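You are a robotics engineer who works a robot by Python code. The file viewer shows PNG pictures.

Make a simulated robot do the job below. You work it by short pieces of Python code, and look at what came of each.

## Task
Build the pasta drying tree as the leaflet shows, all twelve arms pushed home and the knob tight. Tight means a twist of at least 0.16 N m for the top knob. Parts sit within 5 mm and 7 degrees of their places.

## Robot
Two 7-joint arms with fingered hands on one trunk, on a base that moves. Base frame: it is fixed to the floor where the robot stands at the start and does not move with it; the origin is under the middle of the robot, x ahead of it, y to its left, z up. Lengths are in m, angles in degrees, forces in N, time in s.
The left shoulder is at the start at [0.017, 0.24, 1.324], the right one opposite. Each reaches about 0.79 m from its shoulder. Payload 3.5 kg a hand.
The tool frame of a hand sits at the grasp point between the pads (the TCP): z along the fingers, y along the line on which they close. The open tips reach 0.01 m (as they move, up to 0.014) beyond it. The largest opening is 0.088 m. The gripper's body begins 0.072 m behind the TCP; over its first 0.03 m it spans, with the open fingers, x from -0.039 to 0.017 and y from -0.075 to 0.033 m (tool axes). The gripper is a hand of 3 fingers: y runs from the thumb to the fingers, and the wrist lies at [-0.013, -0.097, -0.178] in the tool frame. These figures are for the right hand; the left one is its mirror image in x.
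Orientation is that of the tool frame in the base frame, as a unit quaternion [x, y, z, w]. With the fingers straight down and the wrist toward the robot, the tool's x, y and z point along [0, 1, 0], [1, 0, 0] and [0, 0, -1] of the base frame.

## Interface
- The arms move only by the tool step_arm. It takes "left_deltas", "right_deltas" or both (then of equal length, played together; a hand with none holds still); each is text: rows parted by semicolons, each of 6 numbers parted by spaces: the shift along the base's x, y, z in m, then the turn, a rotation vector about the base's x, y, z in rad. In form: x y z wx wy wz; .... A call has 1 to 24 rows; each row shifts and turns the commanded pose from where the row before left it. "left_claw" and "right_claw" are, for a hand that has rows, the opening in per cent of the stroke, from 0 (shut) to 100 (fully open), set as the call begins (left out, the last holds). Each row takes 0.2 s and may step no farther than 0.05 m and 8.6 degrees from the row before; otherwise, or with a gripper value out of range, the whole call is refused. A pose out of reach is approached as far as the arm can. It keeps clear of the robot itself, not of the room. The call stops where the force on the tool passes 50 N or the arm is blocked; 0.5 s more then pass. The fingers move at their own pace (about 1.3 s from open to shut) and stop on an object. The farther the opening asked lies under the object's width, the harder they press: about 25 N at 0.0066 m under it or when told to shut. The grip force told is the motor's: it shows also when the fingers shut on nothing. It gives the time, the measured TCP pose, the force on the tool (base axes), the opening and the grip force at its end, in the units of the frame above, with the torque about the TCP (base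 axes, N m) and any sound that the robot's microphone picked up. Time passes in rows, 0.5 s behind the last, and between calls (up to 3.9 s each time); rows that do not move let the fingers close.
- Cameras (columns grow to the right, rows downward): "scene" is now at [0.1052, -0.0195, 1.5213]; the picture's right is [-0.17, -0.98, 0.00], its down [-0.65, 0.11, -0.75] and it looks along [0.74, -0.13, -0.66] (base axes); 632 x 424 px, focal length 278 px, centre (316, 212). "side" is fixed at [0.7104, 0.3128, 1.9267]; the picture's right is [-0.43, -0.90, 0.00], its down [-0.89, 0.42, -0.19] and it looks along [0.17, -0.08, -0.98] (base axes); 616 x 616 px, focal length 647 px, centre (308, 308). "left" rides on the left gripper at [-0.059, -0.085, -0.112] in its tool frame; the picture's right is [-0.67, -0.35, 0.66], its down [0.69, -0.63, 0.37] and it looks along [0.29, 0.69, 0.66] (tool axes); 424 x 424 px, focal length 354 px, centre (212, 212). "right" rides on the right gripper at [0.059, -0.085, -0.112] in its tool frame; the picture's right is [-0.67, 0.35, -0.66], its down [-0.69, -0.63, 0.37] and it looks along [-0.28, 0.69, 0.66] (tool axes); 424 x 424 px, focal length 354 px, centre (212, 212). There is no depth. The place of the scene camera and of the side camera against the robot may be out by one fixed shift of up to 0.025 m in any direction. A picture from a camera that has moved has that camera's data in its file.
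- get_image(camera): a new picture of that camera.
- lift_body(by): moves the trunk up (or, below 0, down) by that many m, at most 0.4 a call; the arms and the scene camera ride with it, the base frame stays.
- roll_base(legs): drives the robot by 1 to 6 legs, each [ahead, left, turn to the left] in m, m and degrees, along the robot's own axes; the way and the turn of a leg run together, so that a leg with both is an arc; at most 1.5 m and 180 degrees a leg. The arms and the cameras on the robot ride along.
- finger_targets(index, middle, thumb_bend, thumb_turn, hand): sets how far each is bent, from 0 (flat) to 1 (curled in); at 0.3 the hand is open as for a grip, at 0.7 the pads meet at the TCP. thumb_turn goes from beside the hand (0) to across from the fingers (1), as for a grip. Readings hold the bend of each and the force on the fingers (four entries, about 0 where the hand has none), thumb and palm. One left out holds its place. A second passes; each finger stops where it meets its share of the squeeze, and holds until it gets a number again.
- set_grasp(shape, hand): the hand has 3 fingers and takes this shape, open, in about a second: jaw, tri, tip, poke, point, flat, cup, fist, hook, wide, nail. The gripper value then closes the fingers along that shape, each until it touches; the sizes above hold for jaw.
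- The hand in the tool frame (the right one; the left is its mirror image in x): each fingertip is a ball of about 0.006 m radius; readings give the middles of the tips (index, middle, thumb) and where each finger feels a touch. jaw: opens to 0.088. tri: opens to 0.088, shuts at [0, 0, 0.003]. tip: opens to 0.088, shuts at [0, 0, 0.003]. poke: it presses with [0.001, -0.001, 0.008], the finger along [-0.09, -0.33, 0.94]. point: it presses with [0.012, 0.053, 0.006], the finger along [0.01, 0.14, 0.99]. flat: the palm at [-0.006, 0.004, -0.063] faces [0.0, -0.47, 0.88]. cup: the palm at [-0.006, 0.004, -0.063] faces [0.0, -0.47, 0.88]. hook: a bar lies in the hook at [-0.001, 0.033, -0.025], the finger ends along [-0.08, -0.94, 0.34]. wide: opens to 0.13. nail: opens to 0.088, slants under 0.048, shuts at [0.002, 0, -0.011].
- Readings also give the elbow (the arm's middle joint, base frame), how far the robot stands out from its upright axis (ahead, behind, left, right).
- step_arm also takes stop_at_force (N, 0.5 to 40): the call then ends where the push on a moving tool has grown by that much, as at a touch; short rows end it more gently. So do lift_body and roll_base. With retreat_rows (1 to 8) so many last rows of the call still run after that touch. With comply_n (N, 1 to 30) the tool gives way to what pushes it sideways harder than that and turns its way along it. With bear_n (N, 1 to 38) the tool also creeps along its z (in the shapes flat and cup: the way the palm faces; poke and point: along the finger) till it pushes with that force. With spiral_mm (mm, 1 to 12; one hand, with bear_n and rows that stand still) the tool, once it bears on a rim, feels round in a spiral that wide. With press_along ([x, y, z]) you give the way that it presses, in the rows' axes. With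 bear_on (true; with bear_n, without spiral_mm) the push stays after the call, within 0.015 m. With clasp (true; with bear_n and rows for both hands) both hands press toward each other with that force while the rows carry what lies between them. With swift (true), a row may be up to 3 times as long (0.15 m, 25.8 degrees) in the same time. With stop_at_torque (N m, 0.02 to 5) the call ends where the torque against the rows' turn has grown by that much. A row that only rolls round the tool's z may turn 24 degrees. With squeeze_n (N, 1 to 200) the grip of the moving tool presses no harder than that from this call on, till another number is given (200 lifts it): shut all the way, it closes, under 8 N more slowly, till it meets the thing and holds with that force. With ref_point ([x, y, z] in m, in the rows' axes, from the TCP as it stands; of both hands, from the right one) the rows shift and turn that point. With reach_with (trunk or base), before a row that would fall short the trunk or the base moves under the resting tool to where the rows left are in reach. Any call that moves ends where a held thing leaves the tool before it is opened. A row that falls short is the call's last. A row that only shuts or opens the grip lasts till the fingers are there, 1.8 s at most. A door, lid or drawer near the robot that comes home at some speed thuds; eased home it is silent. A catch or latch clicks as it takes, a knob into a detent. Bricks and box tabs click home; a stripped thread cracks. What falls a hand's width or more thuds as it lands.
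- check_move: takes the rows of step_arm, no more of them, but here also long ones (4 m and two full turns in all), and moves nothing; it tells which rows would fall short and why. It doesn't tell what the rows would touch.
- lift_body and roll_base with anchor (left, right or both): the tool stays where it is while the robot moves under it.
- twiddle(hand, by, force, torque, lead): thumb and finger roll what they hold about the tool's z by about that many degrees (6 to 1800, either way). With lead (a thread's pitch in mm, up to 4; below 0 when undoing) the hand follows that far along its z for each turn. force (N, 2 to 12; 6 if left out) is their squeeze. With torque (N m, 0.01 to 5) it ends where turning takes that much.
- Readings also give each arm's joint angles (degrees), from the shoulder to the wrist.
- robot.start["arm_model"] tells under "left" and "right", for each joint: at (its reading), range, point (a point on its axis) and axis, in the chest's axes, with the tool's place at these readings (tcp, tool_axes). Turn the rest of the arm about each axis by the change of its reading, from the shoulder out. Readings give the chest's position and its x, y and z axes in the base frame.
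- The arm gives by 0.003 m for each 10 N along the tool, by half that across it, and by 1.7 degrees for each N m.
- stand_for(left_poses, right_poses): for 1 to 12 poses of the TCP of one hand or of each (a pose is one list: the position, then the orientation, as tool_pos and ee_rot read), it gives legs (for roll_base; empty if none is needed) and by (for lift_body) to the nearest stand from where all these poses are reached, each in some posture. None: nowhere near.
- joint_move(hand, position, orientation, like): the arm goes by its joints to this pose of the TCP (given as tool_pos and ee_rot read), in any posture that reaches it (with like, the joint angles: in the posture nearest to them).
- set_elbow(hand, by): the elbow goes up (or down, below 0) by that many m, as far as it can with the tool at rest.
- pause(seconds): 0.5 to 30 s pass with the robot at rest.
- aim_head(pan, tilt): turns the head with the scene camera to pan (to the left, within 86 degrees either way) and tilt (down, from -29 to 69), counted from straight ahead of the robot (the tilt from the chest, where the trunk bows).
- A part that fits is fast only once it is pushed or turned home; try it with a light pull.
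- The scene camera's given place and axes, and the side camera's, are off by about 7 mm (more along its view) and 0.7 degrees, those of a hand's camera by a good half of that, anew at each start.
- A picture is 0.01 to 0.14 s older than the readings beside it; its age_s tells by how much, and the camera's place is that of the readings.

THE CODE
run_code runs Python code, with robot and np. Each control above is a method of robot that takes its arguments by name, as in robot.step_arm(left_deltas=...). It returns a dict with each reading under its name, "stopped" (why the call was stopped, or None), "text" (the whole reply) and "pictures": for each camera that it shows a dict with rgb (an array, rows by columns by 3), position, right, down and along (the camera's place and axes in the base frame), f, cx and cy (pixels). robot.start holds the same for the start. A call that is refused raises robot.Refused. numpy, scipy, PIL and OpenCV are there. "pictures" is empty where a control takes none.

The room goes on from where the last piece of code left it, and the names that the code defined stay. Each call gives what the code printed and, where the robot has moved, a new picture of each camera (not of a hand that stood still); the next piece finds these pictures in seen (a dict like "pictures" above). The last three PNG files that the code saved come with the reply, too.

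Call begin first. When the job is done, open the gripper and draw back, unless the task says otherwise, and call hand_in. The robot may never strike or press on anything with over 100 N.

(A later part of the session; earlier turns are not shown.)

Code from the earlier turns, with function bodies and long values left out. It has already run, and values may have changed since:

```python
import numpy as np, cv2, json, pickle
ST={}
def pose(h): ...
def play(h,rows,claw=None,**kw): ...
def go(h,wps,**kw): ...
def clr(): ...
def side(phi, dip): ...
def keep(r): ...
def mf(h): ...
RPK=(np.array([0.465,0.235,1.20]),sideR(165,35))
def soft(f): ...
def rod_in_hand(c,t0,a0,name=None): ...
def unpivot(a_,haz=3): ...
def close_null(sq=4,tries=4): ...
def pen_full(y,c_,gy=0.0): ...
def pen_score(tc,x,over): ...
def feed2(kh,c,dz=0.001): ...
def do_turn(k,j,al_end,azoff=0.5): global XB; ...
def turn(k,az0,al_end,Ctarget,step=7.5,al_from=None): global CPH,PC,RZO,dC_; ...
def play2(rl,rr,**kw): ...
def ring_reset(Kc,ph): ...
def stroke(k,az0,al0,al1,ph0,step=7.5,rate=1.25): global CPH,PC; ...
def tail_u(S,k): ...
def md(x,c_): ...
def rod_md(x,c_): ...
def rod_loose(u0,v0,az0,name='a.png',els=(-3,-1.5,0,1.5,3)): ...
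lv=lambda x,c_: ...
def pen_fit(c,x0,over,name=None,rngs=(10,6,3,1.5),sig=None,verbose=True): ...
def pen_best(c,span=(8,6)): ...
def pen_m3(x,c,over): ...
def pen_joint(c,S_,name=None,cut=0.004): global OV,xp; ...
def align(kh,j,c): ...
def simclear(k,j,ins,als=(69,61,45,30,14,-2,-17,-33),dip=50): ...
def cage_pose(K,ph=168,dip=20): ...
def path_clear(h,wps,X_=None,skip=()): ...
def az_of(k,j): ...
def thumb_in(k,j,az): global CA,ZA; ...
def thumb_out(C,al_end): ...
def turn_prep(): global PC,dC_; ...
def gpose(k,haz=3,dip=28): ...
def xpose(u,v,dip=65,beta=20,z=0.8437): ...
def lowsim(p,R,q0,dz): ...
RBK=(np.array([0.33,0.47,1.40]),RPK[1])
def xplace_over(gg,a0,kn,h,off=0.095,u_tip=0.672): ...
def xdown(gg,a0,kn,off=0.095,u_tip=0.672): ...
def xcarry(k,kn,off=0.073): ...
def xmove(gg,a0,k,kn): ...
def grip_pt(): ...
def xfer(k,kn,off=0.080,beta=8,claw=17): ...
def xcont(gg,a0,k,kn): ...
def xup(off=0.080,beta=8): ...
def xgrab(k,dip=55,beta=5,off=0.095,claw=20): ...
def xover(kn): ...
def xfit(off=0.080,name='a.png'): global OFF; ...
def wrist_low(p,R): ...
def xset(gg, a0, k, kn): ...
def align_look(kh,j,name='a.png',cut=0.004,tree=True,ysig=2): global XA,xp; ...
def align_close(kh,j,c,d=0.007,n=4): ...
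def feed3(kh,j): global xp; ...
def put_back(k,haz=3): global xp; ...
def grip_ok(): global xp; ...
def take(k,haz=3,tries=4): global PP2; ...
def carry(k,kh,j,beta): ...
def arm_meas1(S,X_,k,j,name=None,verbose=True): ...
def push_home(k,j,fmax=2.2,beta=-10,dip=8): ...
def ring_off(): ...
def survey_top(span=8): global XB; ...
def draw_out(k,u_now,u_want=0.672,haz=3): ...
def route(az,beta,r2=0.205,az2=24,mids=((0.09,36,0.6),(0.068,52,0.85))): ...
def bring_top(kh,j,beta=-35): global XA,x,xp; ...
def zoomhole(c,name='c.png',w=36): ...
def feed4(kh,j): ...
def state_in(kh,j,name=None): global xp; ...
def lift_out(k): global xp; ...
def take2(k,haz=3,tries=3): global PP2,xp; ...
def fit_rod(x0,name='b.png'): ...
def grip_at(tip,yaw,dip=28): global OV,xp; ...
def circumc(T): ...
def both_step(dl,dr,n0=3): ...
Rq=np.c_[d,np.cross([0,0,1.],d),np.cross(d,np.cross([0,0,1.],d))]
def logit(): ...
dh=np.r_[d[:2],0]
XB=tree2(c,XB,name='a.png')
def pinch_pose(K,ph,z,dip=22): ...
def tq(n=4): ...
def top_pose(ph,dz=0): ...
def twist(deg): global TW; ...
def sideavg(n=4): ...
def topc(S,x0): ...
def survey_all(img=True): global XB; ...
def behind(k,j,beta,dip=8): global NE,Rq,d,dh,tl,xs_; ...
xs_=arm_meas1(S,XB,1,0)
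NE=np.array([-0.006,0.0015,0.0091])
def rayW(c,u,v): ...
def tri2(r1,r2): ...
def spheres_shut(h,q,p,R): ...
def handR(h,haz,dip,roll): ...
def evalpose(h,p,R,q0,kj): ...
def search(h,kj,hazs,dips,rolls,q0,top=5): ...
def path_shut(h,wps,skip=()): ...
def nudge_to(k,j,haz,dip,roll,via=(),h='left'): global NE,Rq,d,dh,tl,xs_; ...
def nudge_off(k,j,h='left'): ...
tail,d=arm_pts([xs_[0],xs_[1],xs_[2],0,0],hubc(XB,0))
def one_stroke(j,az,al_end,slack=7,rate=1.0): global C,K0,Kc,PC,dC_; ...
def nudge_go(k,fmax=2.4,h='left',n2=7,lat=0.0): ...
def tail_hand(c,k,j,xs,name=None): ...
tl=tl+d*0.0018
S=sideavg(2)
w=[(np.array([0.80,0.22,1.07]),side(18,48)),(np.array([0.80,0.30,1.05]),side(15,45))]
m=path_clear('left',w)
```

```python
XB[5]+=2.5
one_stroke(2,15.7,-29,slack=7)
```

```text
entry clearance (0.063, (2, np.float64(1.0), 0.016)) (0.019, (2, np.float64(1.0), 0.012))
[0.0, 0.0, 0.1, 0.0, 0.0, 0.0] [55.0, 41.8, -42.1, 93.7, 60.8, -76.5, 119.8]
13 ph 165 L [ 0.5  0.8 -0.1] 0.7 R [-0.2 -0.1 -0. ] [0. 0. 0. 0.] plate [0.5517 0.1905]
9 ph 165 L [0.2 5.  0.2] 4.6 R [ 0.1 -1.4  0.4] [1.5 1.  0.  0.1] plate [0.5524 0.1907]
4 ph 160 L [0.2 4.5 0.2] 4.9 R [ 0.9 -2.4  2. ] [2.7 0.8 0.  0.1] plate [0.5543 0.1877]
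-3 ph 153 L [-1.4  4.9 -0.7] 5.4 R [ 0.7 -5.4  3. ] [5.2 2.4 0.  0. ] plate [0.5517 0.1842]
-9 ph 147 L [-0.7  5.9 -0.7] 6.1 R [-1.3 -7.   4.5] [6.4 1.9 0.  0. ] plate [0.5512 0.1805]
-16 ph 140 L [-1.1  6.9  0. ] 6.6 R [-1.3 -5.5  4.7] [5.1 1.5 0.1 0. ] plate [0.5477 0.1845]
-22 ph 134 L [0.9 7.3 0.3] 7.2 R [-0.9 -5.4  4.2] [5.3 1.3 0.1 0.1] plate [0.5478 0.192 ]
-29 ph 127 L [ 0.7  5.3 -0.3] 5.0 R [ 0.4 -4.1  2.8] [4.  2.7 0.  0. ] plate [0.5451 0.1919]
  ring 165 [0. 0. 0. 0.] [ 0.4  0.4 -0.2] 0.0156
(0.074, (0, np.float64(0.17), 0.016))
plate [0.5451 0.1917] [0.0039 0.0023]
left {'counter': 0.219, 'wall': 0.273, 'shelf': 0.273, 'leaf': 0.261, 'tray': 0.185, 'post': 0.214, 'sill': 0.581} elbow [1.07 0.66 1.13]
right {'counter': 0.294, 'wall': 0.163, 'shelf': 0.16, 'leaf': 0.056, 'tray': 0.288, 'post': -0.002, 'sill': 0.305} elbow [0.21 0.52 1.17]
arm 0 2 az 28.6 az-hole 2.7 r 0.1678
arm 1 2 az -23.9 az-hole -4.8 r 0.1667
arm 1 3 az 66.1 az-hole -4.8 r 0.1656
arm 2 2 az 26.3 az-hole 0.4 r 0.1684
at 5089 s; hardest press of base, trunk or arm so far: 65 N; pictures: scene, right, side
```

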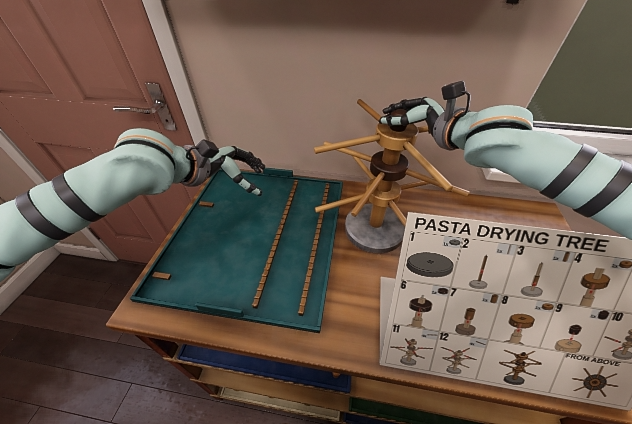

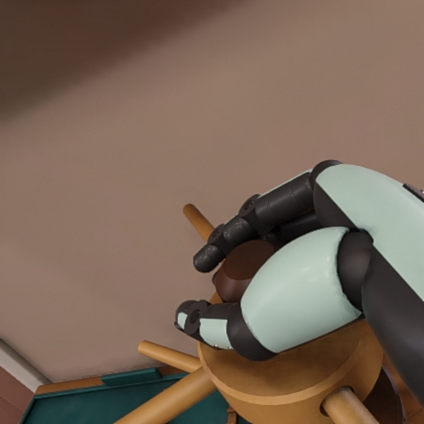

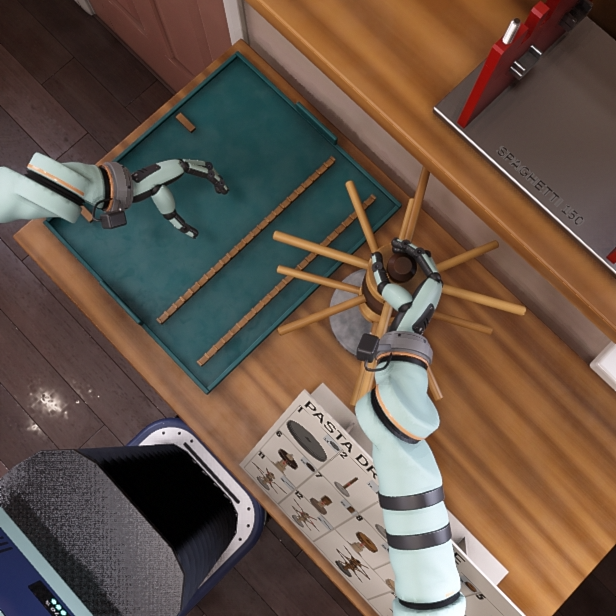

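```python
XB[5]+=2.0
nudge_to(0,2,27,18,-10,[(np.array([0.80,0.31,1.0]),handR('left',22,28,-6))])
nudge_go(0,fmax=2.4,n2=7)
nudge_off(0,2); clr()
nudge_to(2,2,28,14,-10,[(np.array([0.775,0.305,1.04]),handR('left',26,16,-10))]); S=sideavg(2); arm_meas1(S,XB,2,1); arm_meas1(S,XB,2,0); arm_meas1(S,XB,2,3)
```

```text
arm 0 2 az 28.6 az-hole 0.7 r 0.1678
{'counter': 0.114, 'wall': 0.286, 'shelf': 0.288, 'leaf': 0.209, 'tray': 0.081, 'sill': 0.491, 'arms': 0.115, '-ikerr': np.float64(0.1)} 0.049 every row is in reach
left fin
peaks [(np.float64(-4.0), np.float32(7.8)), (np.float64(1.0), np.float32(6.0))] tail corr [ 0.8  0.3 -1. ]
tips along push [ 4.8 -0.1  1.5] use 0
[(2.7, 1.0, 0.2, 0.1), (1.8, -0.6, -0.0, -0.0), (-0.9, -0.2, 0.2, 0.0), (-0.2, -1.0, 0.2, 0.0), (-0.9, 0.5, 1.2, 0.2), (-2.0, 0.8, 0.4, -0.1), (-1.8, 1.5, -0.2, 0.1), (-2.9, 3.4, 0.7, -0.3), (-3.3, 4.0, 0.8, 0.1), (-3.8, 5.4, 0.3, -0.5), (-5.5, 6.2, 0.5, 0.1), (-5.6, 7.2, 0.7, -0.2), (-6.8, 9.2, 0.9, -0.3), (-8.1, 9.6, 1.4, -0.3), (-10.5, 10.6, 1.7, 0.0), (-10.0, 10.9, 2.1, -0.0), (-8.7, 13.2, 3.9, 0.1)]
arm 0 2 az 28.3 az-hole 0.4 r 0.1645
left {'counter': 0.115, 'wall': 0.288, 'shelf': 0.372, 'leaf': 0.211, 'tray': 0.081, 'post': 0.163, 'sill': 0.542} elbow [0.98 0.73 0.98]
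right {'counter': 0.292, 'wall': 0.164, 'shelf': 0.162, 'leaf': 0.055, 'tray': 0.286, 'post': -0.003, 'sill': 0.304} elbow [0.21 0.52 1.17]
arm 2 2 az 27.8 az-hole -0.1 r 0.1670
{'counter': 0.134, 'wall': 0.285, 'shelf': 0.253, 'leaf': 0.199, 'tray': 0.1, 'sill': 0.509, 'arms': 0.058, '-ikerr': np.float64(0.1)} 0.049 every row is in reach
left fin
peaks [(np.float64(-1.0), np.float32(8.3)), (np.float64(0.6), np.float32(5.2)), (np.float64(2.2), np.float32(5.2))] tail corr [ 1.7 -1.2 -0.9]
tips along push [4.5 0.6 1.7] use 0
arm 2 1 az -58.6 az-hole 3.5 r 0.1658
arm 2 0 az -148.2 az-hole 3.9 r 0.1643
arm 2 3 az 120.6 az-hole 2.7 r 0.1571
at 5133 s; hardest press of base, trunk or arm so far: 65 N; pictures: scene, left, side, c.png, b.png
```

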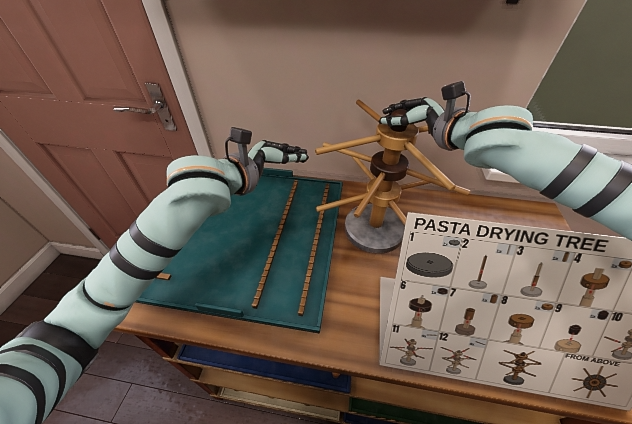

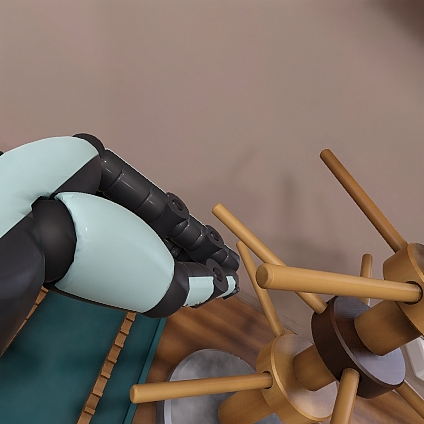

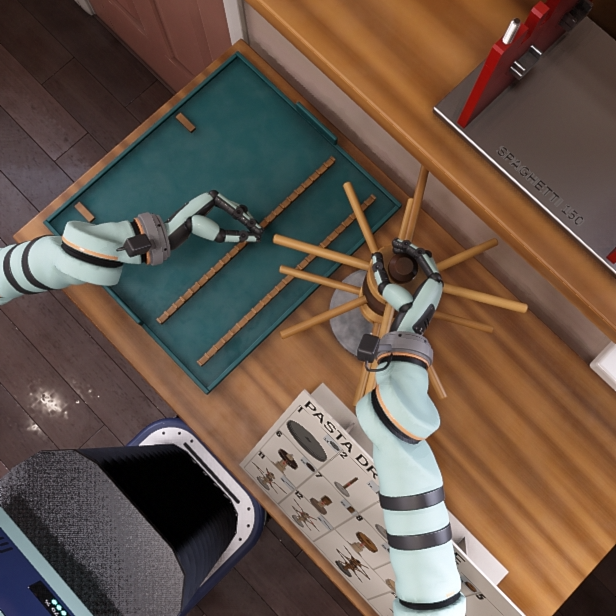

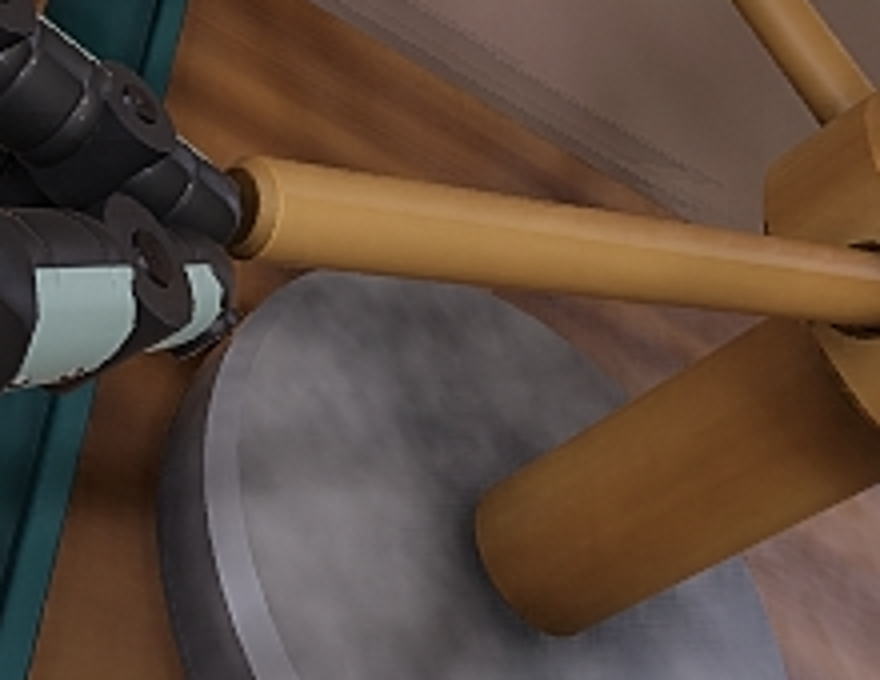

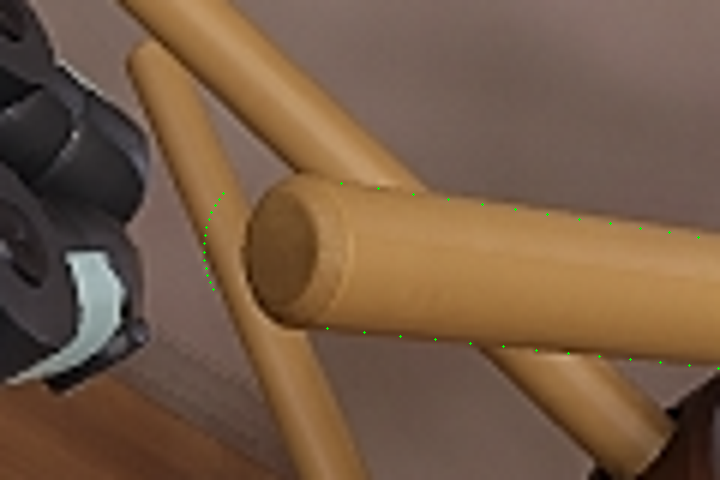

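```python
print([k for k in ['tl','d','RPK','RBK','PC'] if k in globals()])
print(tl,d)
r=robot.get_image(camera='left'); r2=robot.get_image(camera='side'); r3=robot.get_image(camera='scene')
from PIL import Image
Image.fromarray(r['pictures']['left']['rgb']).resize((848,848)).save('a.png')
Image.fromarray(r2['pictures']['side']['rgb']).save('b.png')
Image.fromarray(r3['pictures']['scene']['rgb']).save('c.png')
```

```text
['tl', 'd', 'RPK', 'RBK', 'PC']
[0.6947 0.2692 1.104 ] [ 0.8842  0.4653 -0.04  ]
at 5133 s; hardest press of base, trunk or arm so far: 65 N; pictures: a.png, b.png, c.png
```

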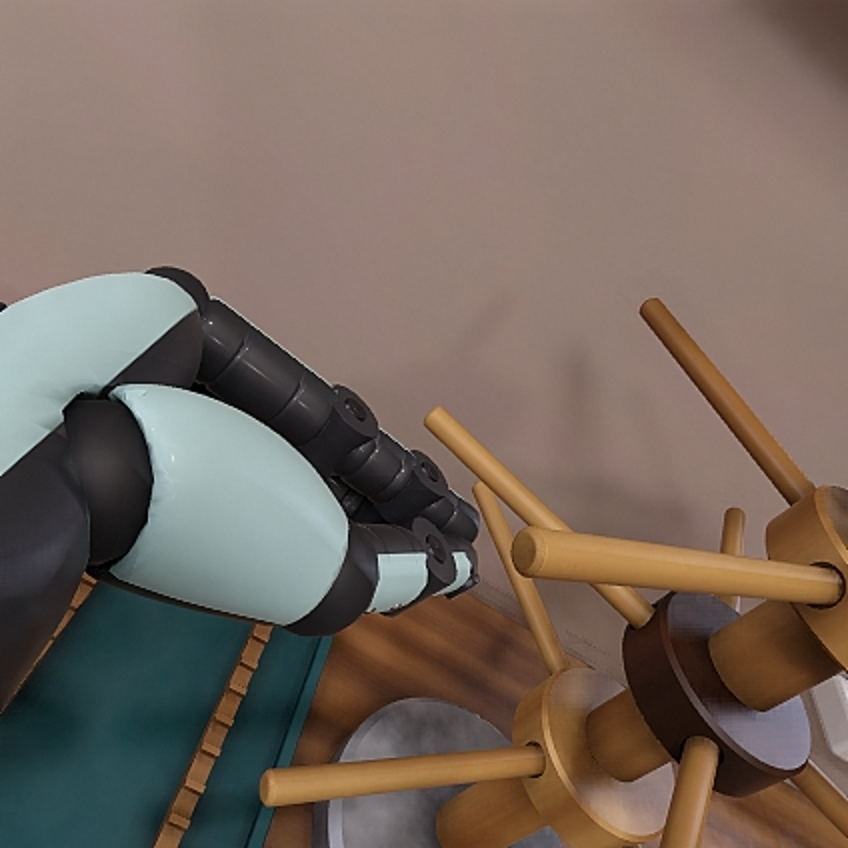

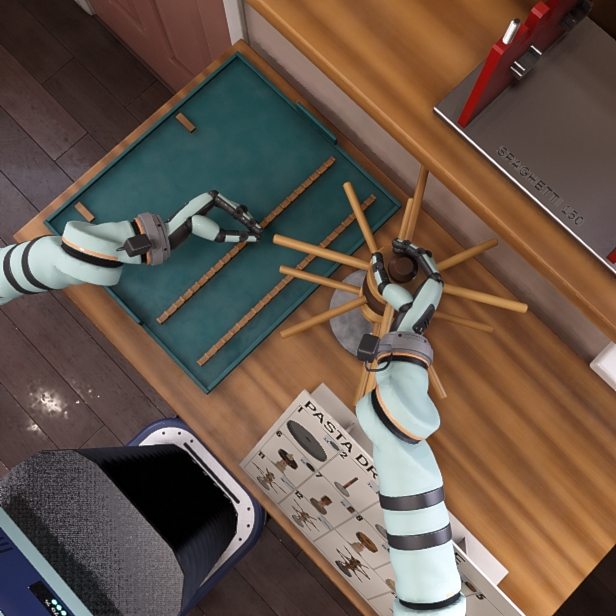

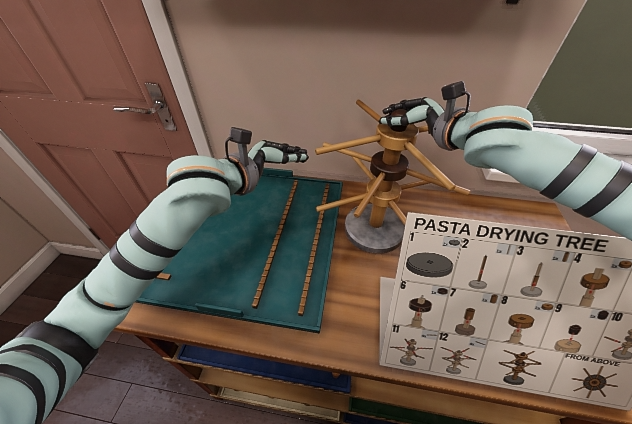

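```python
tl=tl-d*0.0025+np.array([0,0,0.0015])
nudge_go(2,fmax=1.3,n2=4,lat=0.0075)
```

```text
[(1.0, -1.5, 0.1, -0.0), (1.4, -3.1, 0.1, 0.0), (-0.2, -2.3, -0.2, -0.1), (-2.3, -1.4, 0.4, -0.2), (-3.1, -2.3, 0.3, -0.2), (-3.4, -1.7, 0.4, -0.1), (-2.8, -1.3, 0.2, 0.0), (-5.0, 0.8, 0.2, 0.3), (-6.6, 2.6, 0.4, 0.0), (-6.1, 4.0, 0.1, -0.2), (-6.1, 3.9, 0.3, 0.0), (-6.9, 4.8, -0.0, -0.4), (-7.2, 4.9, 0.4, 0.1), (-10.1, 5.2, 0.4, 0.1)]
at 5150 s; hardest press of base, trunk or arm so far: 65 N; pictures: scene, left, side, c.png
```

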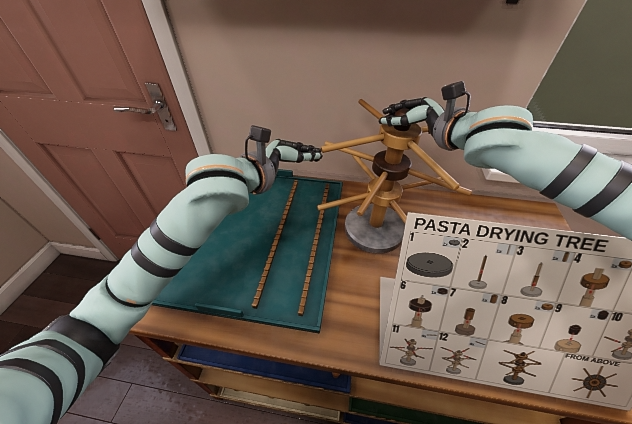

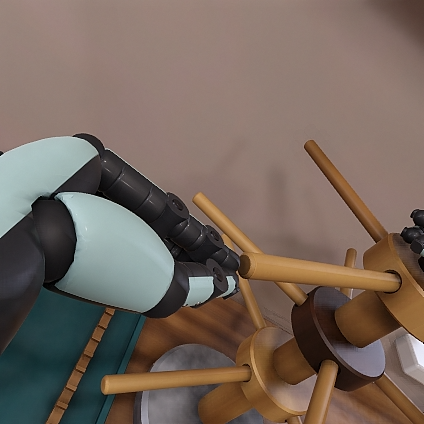

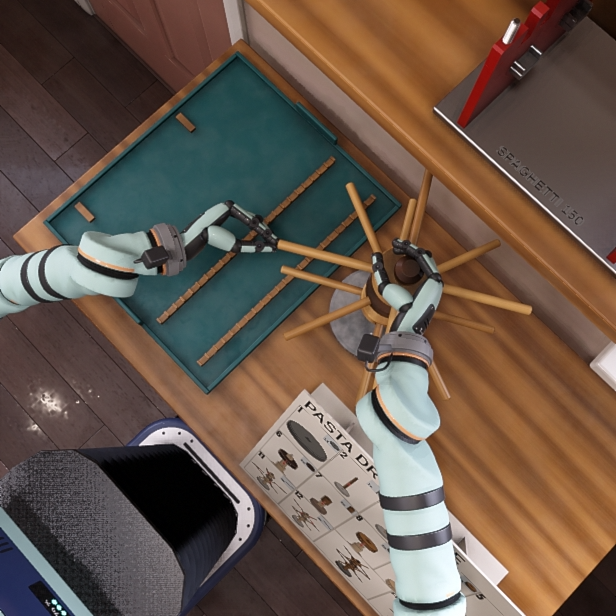

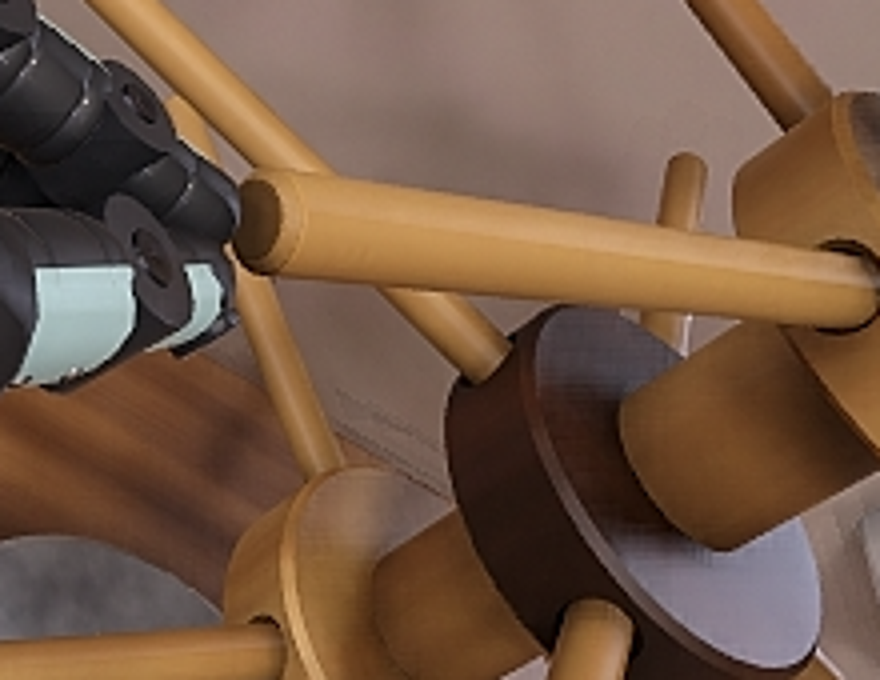

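```python
h='left'; log=[]
for i in range(4):
    soft(lambda: play(h,[np.r_[-dh*0.001+[0,0,0.0004],0,0,0]]+[np.zeros(6)]*4)); p,R=pose(h); e=Rq.T@(p+R@NE-tl); F=Rq.T@mf(h); log.append((round(float(e[0]*1000),1),round(float(e[2]*1000),1),round(float(F[0]),1),round(float(F[2]),1)))
    if F[0]>1.0: break
print(log)
print(nudge_off(2,2))
```

```text
[(-10.6, 6.8, 0.3, -0.2), (-11.8, 6.1, 0.9, -0.1), (-13.2, 6.5, 1.0, -0.1), (-13.8, 6.5, 1.0, 0.1)]
arm 2 2 az 29.8 az-hole 1.9 r 0.1643
[ 0.5199 -0.04    0.1643]
at 5160 s; hardest press of base, trunk or arm so far: 65 N; pictures: scene, left, side
```

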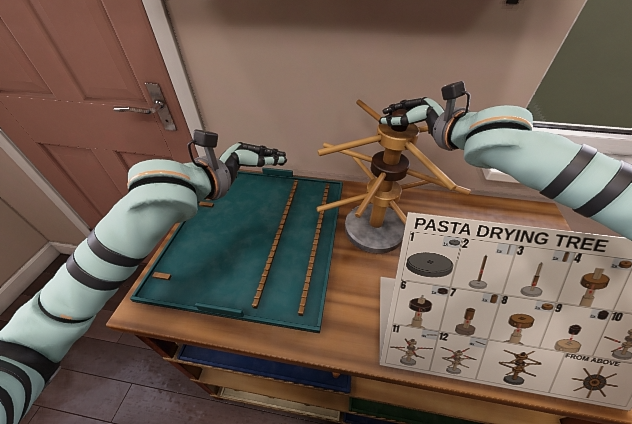

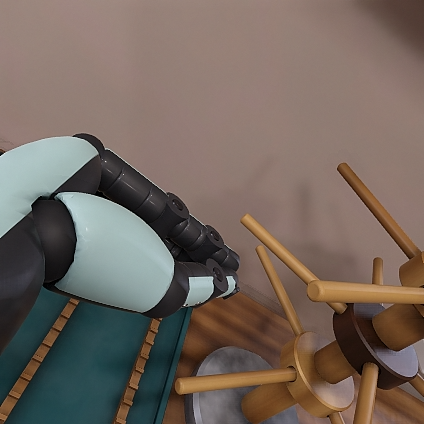

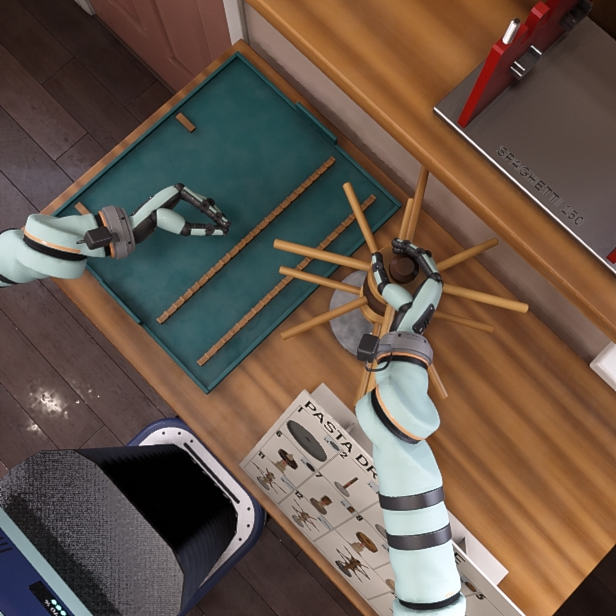

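```python
nudge_to(1,2,16,30,-12,[(np.array([0.80,0.24,1.09]),handR('left',20,24,-10)),(np.array([0.79,0.17,1.06]),handR('left',18,30,-10))])
print(tl,d,xs_)
```

```text
arm 1 2 az -22.5 az-hole -5.4 r 0.1654
{'counter': 0.176, 'wall': 0.109, 'shelf': 0.196, 'leaf': 0.232, 'tray': 0.159, 'sill': 0.448, 'arms': 0.053, '-ikerr': np.float64(0.1)} 0.042 every row is in reach
left fin
peaks [(np.float64(-1.0), np.float32(8.3)), (np.float64(1.4), np.float32(5.4))] tail corr [ 1.4 -1.8  1.2]
tips along push [ 2.1 -1.3  4.5] use 2
[0.6984 0.1263 1.0307] [ 0.9232 -0.3822 -0.04  ] [-0.3925 -0.04    0.1654]
at 5172 s; hardest press of base, trunk or arm so far: 65 N; pictures: scene, left, side, b.png
```

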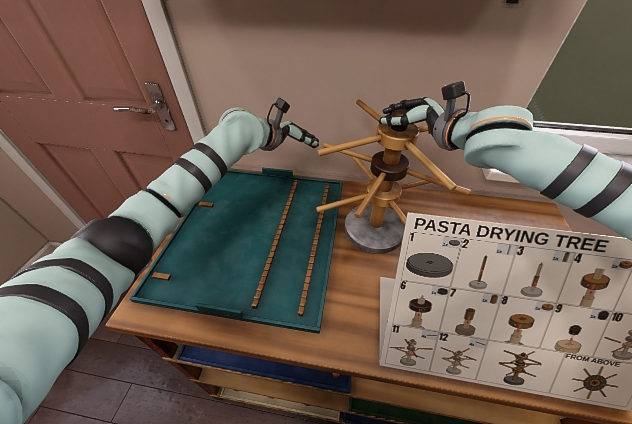

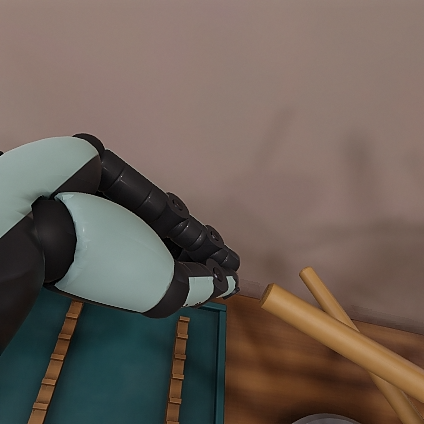

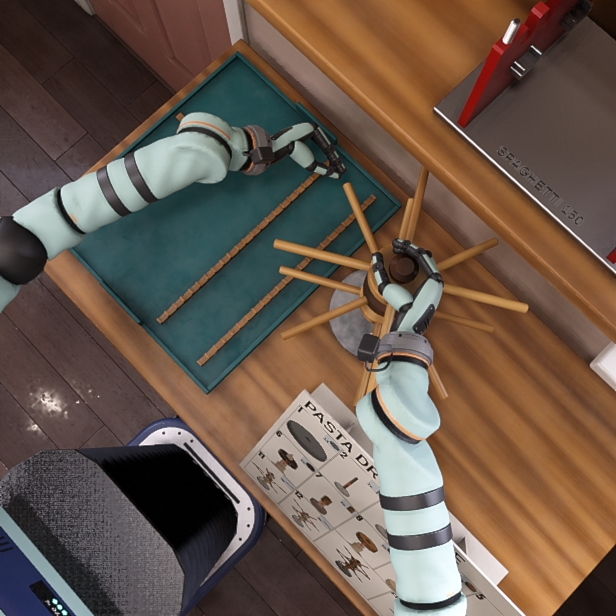

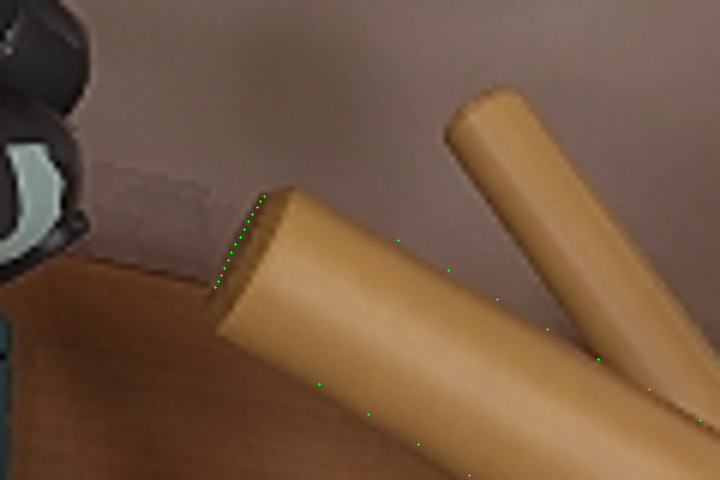

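```python
nudge_go(1,fmax=1.5,n2=6,lat=0.0075)
```

```text
[(2.7, 0.2, -0.1, 0.1), (1.0, -1.4, -0.2, -0.1), (-0.0, -2.4, 0.1, 0.3), (-0.5, -0.9, 0.2, 0.2), (0.1, -0.9, 0.6, 0.0), (-2.1, -0.3, 0.6, 0.1), (-2.0, 0.3, 0.5, 0.0), (-1.5, 1.4, 0.7, -0.0), (-4.6, 2.7, 0.5, 0.3), (-4.8, 5.1, 0.5, -0.2), (-4.7, 4.6, 0.1, -0.3), (-6.4, 5.5, 0.9, -0.1), (-8.2, 7.1, 0.2, 0.1), (-8.5, 6.8, 0.6, -0.3), (-10.4, 7.8, 0.2, -0.2), (-11.7, 7.3, 0.4, 0.1)]
at 5192 s; hardest press of base, trunk or arm so far: 65 N; pictures: scene, left, side, c.png
```

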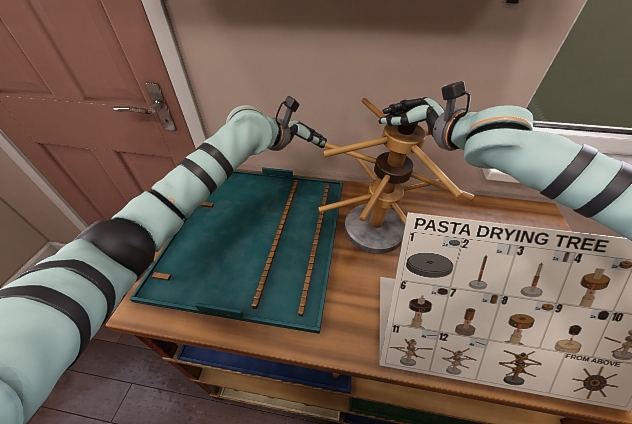

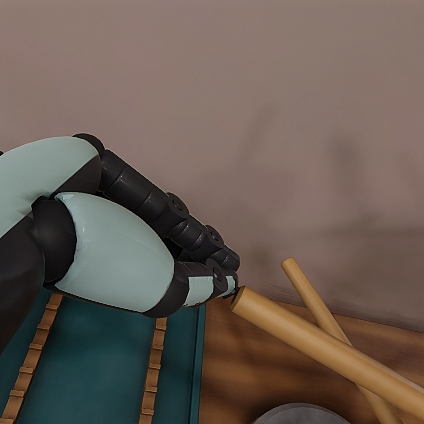

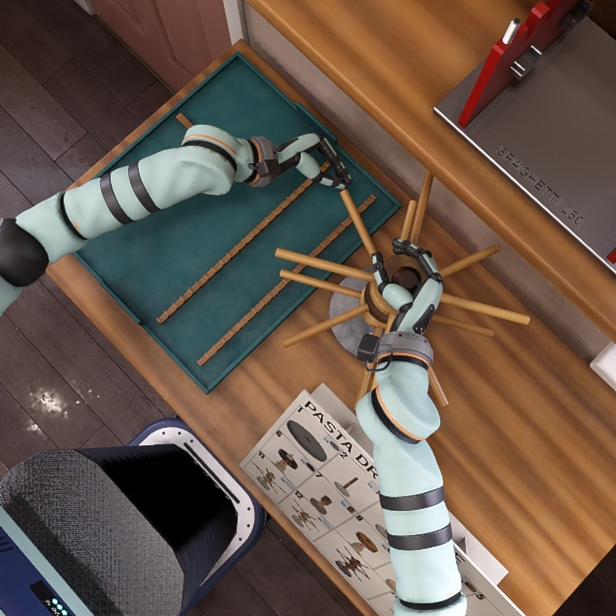

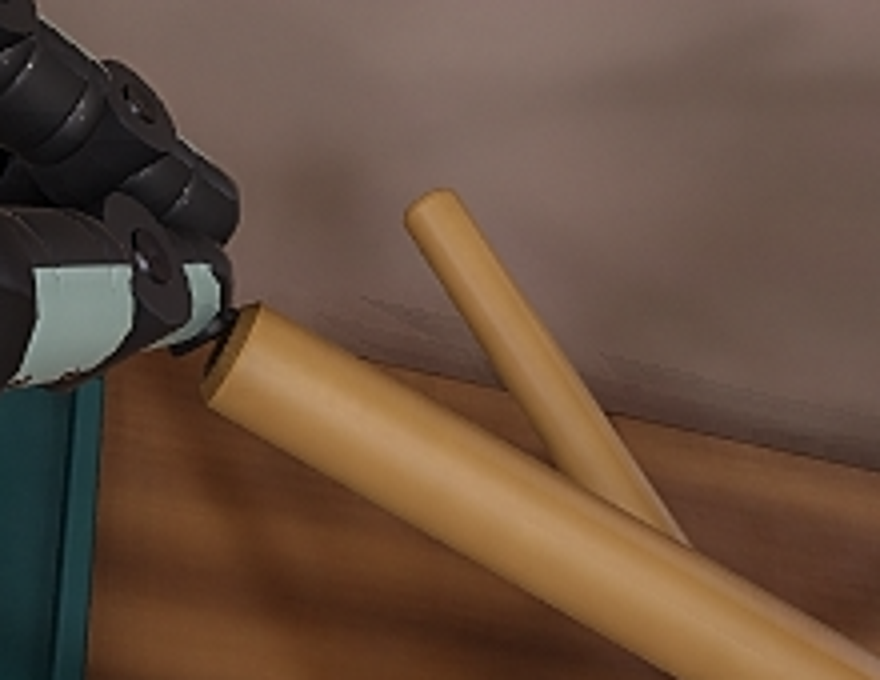

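```python
print(nudge_off(1,2))
out,S=survey_all()
```

```text
arm 1 2 az -18.9 az-hole -1.8 r 0.1643
[-0.3307 -0.04    0.1643]
plate [0.5451 0.1918] top [0.5451 0.1932]
0 0: az -149.0 (+3.1) r 165.8 | 1: az -60.3 (+1.8) r 165.1 | 2: az 28.9 (+1.0) r 163.9 | 3: az 126.5 (+8.6) r 157.0 | spans [329.4, 321.2]
1 0: az 161.2 (-1.7) r 163.6 | 1: az -108.8 (-1.7) r 166.5 | 2: az -19.4 (-2.3) r 164.6 | 3: az 69.7 (-3.2) r 163.1 | spans [327.9, 329.3]
2 0: az -148.2 (+3.9) r 166.0 | 1: az -59.4 (+2.7) r 165.9 | 2: az 29.4 (+1.5) r 163.6 | 3: az 121.6 (+3.7) r 156.8 | spans [329.2, 322.4]
at 5197 s; hardest press of base, trunk or arm so far: 65 N; pictures: scene, left, side, a.png, b.png
```

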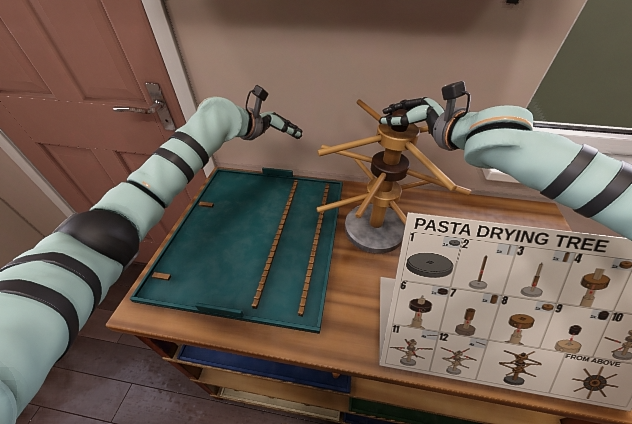

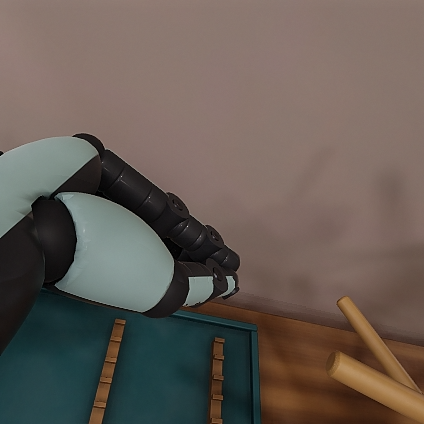

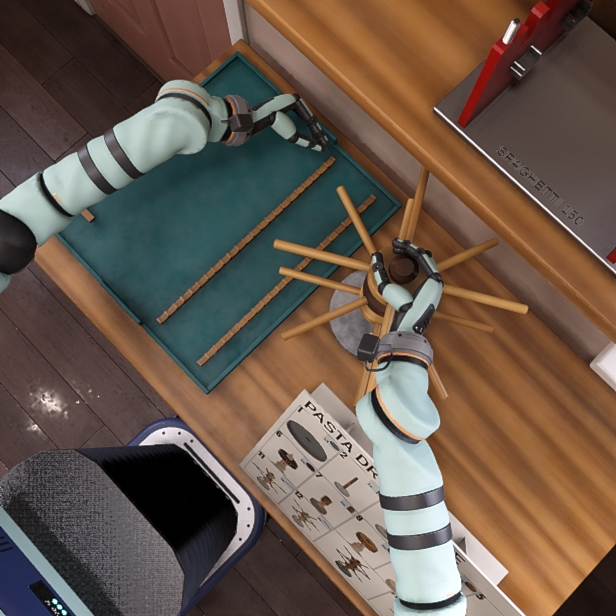

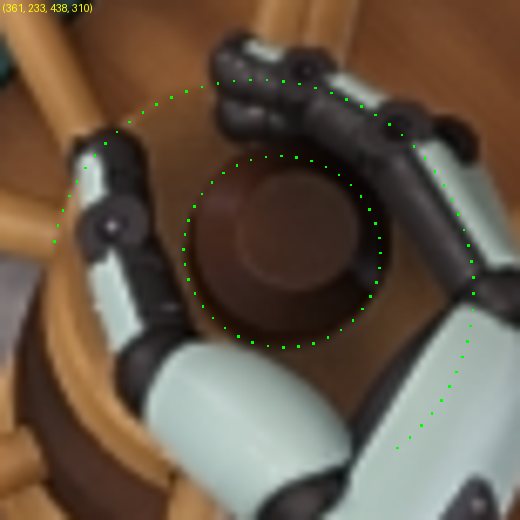

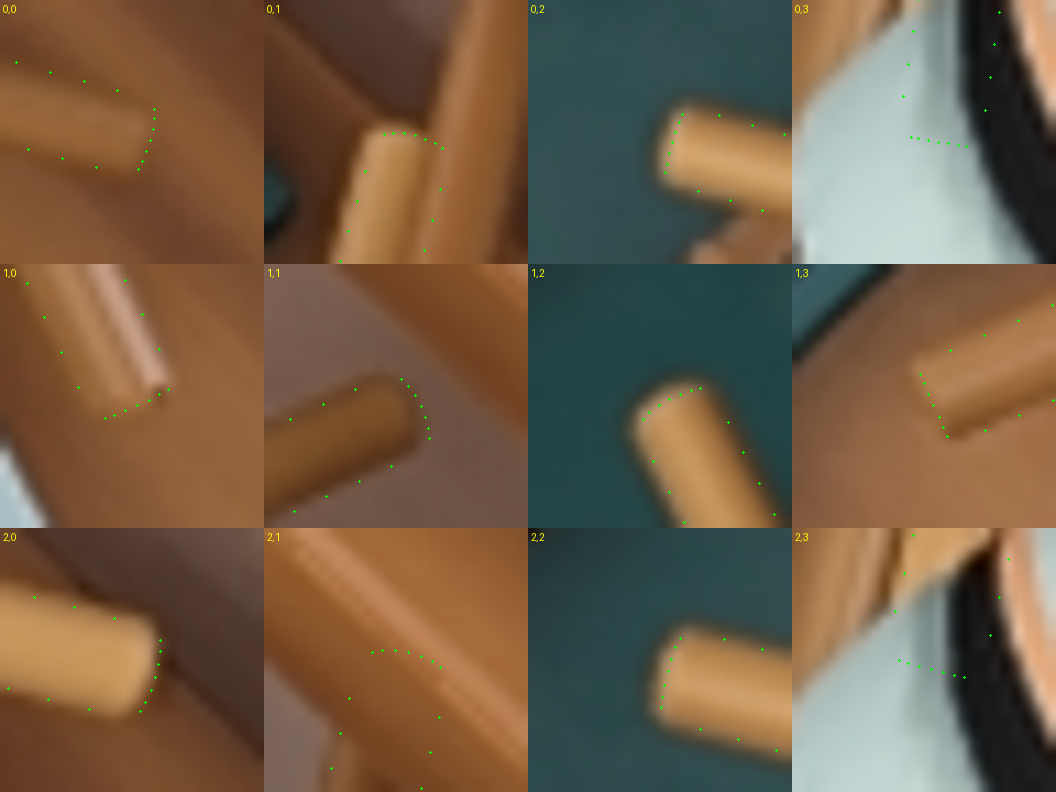

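```python
print(pose('left')[0])
try:
    nudge_to(1,3,42,35,-12,[(np.array([0.80,0.20,1.07]),handR('left',22,30,-10)),(np.array([0.77,0.33,1.07]),handR('left',30,33,-10)),(np.array([0.68,0.40,1.06]),handR('left',40,35,-12))])
    print(tl,d,xs_)
except AssertionError as e:
    print('assert',e)
```

```text
[0.7623 0.1158 1.0501]
arm 1 3 az 69.7 az-hole -3.2 r 0.1631
{'counter': 0.112, 'wall': 0.12, 'shelf': 0.191, 'leaf': 0.073, 'tray': 0.141, 'sill': 0.461, 'arms': 0.053, '-ikerr': np.float64(0.091)} 0.044 every row is in reach
left fin
peaks [(np.float64(-3.6), np.float32(6.2)), (np.float64(1.2), np.float32(8.9))] tail corr [ 1.   0.8 -1. ]
tips along push [ 6.5 -3.2 -1.2] use 0
[0.6013 0.3467 1.0286] [ 0.3472  0.9369 -0.04  ] [ 1.2159 -0.04    0.1631]
at 5216 s; hardest press of base, trunk or arm so far: 65 N; pictures: scene, left, side, b.png
```

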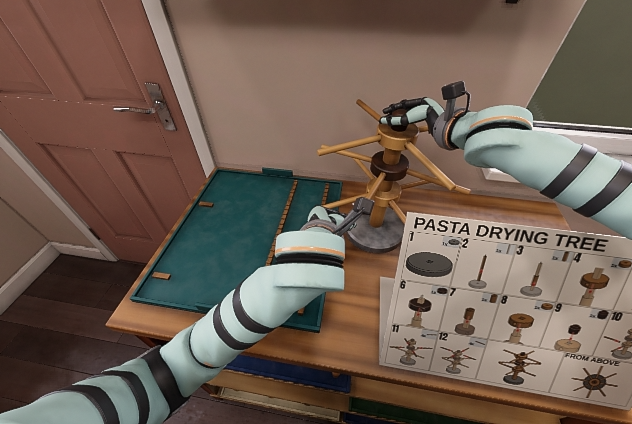

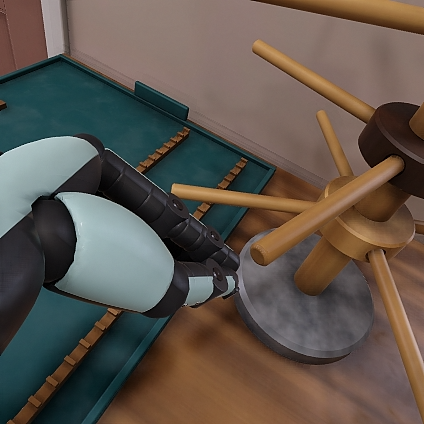

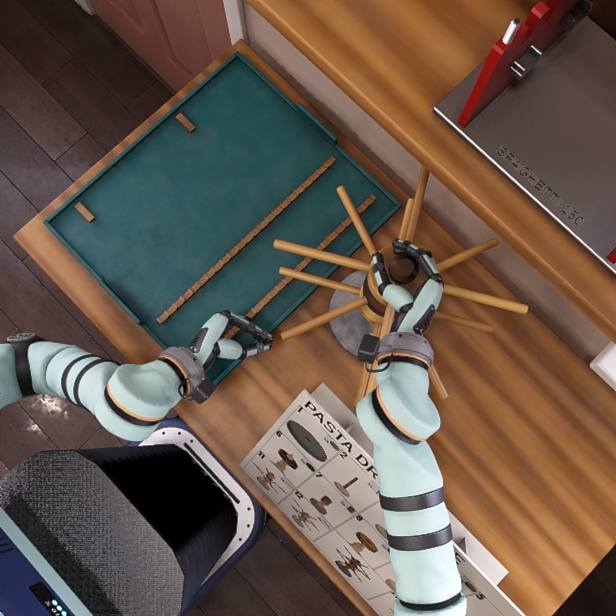

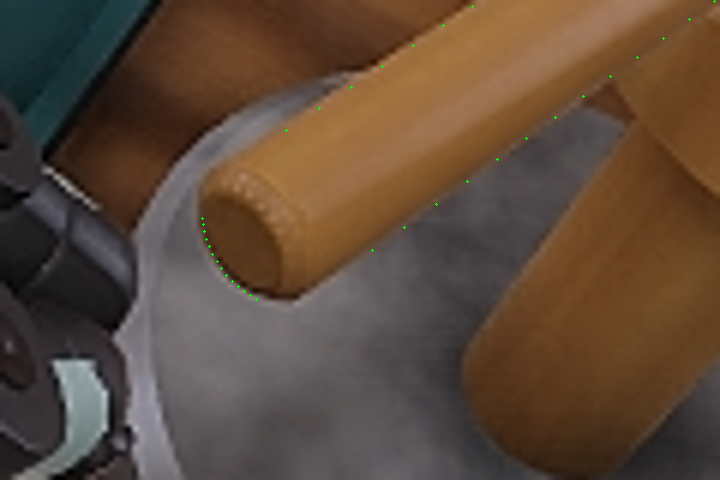

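```python
nudge_go(1,fmax=1.5,n2=4,lat=0.0075)
```

```text
[(0.7, -0.7, -0.3, -0.0), (0.1, 0.8, 0.4, -0.0), (-1.1, -0.3, 0.2, -0.0), (-0.7, -0.3, 0.1, -0.2), (-1.9, 0.3, 0.3, 0.1), (-2.0, 3.2, 0.2, -0.1), (-3.4, 2.6, 0.3, 0.2), (-4.5, 4.2, 0.3, 0.1), (-5.4, 4.8, -0.1, -0.1), (-5.0, 7.1, 0.6, -0.0), (-7.3, 6.7, 1.2, -0.3), (-7.6, 6.9, 0.6, -0.1), (-8.9, 8.1, 0.3, -0.6), (-10.5, 7.1, 0.7, -0.5)]
at 5233 s; hardest press of base, trunk or arm so far: 65 N; pictures: scene, left, side, c.png
```

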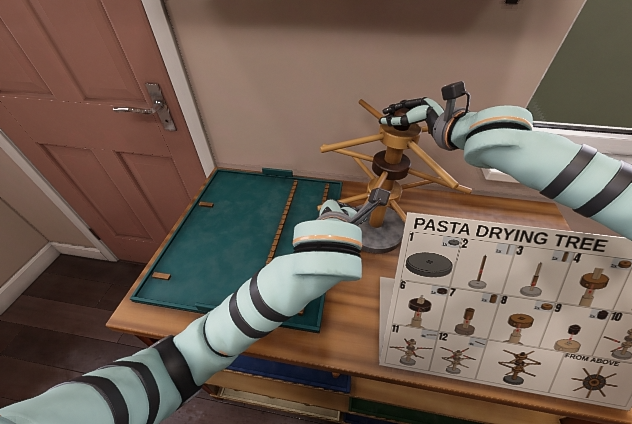

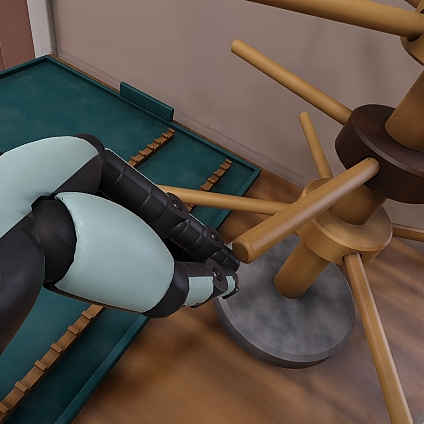

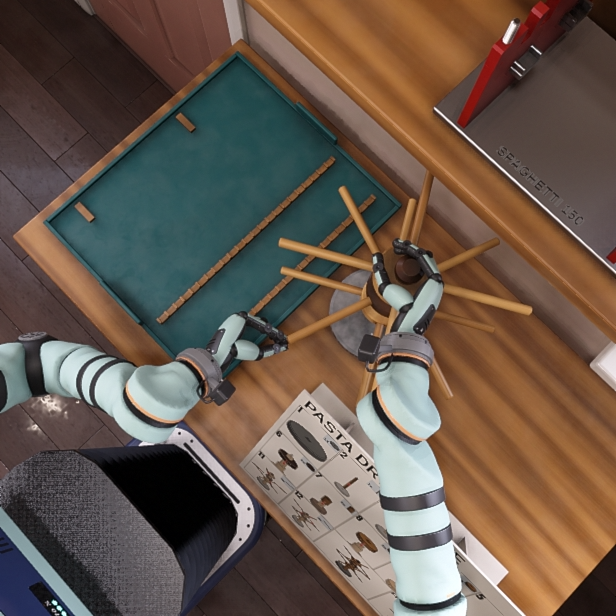

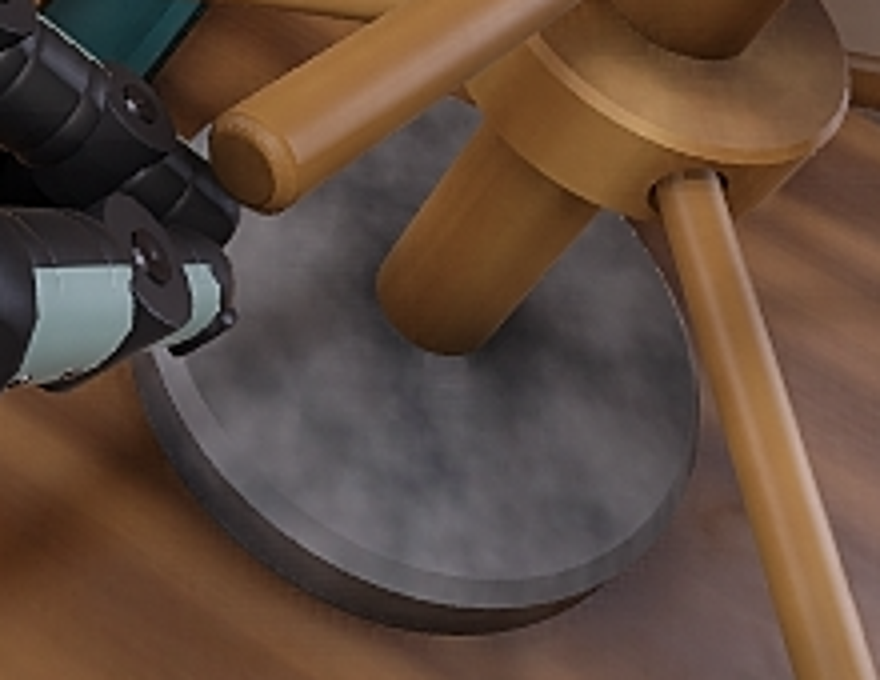

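```python
print(nudge_off(1,3))
print(pose('left')[0], RPK[0], RBK[0])
ring_off()
out,S=survey_all()
```

```text
arm 1 3 az 71.8 az-hole -1.1 r 0.1625
[ 1.2533 -0.04    0.1625]
[0.6236 0.4078 1.0459] [0.465 0.235 1.2  ] [0.33 0.47 1.4 ]
ring off (0.035, (0, np.float64(0.25), 0.016))
plate [0.5451 0.1917] top [0.5449 0.1906]
0 0: az -150.4 (+1.7) r 164.4 | 1: az -60.1 (+2.0) r 164.4 | 2: az 29.6 (+1.7) r 164.4 | 3: az 121.2 (+3.3) r 163.8 | spans [328.6, 327.9]
1 0: az 161.7 (-1.2) r 167.2 | 1: az -108.1 (-1.0) r 163.9 | 2: az -17.9 (-0.8) r 164.3 | 3: az 72.0 (-0.9) r 164.2 | spans [331.2, 327.8]
2 0: az -149.2 (+2.9) r 164.8 | 1: az -59.3 (+2.8) r 163.4 | 2: az 29.9 (+2.0) r 164.9 | 3: az 120.9 (+3.0) r 164.1 | spans [329.4, 327.2]
at 5246 s; hardest press of base, trunk or arm so far: 65 N; pictures: scene, right, left, side, a.png, b.png
```

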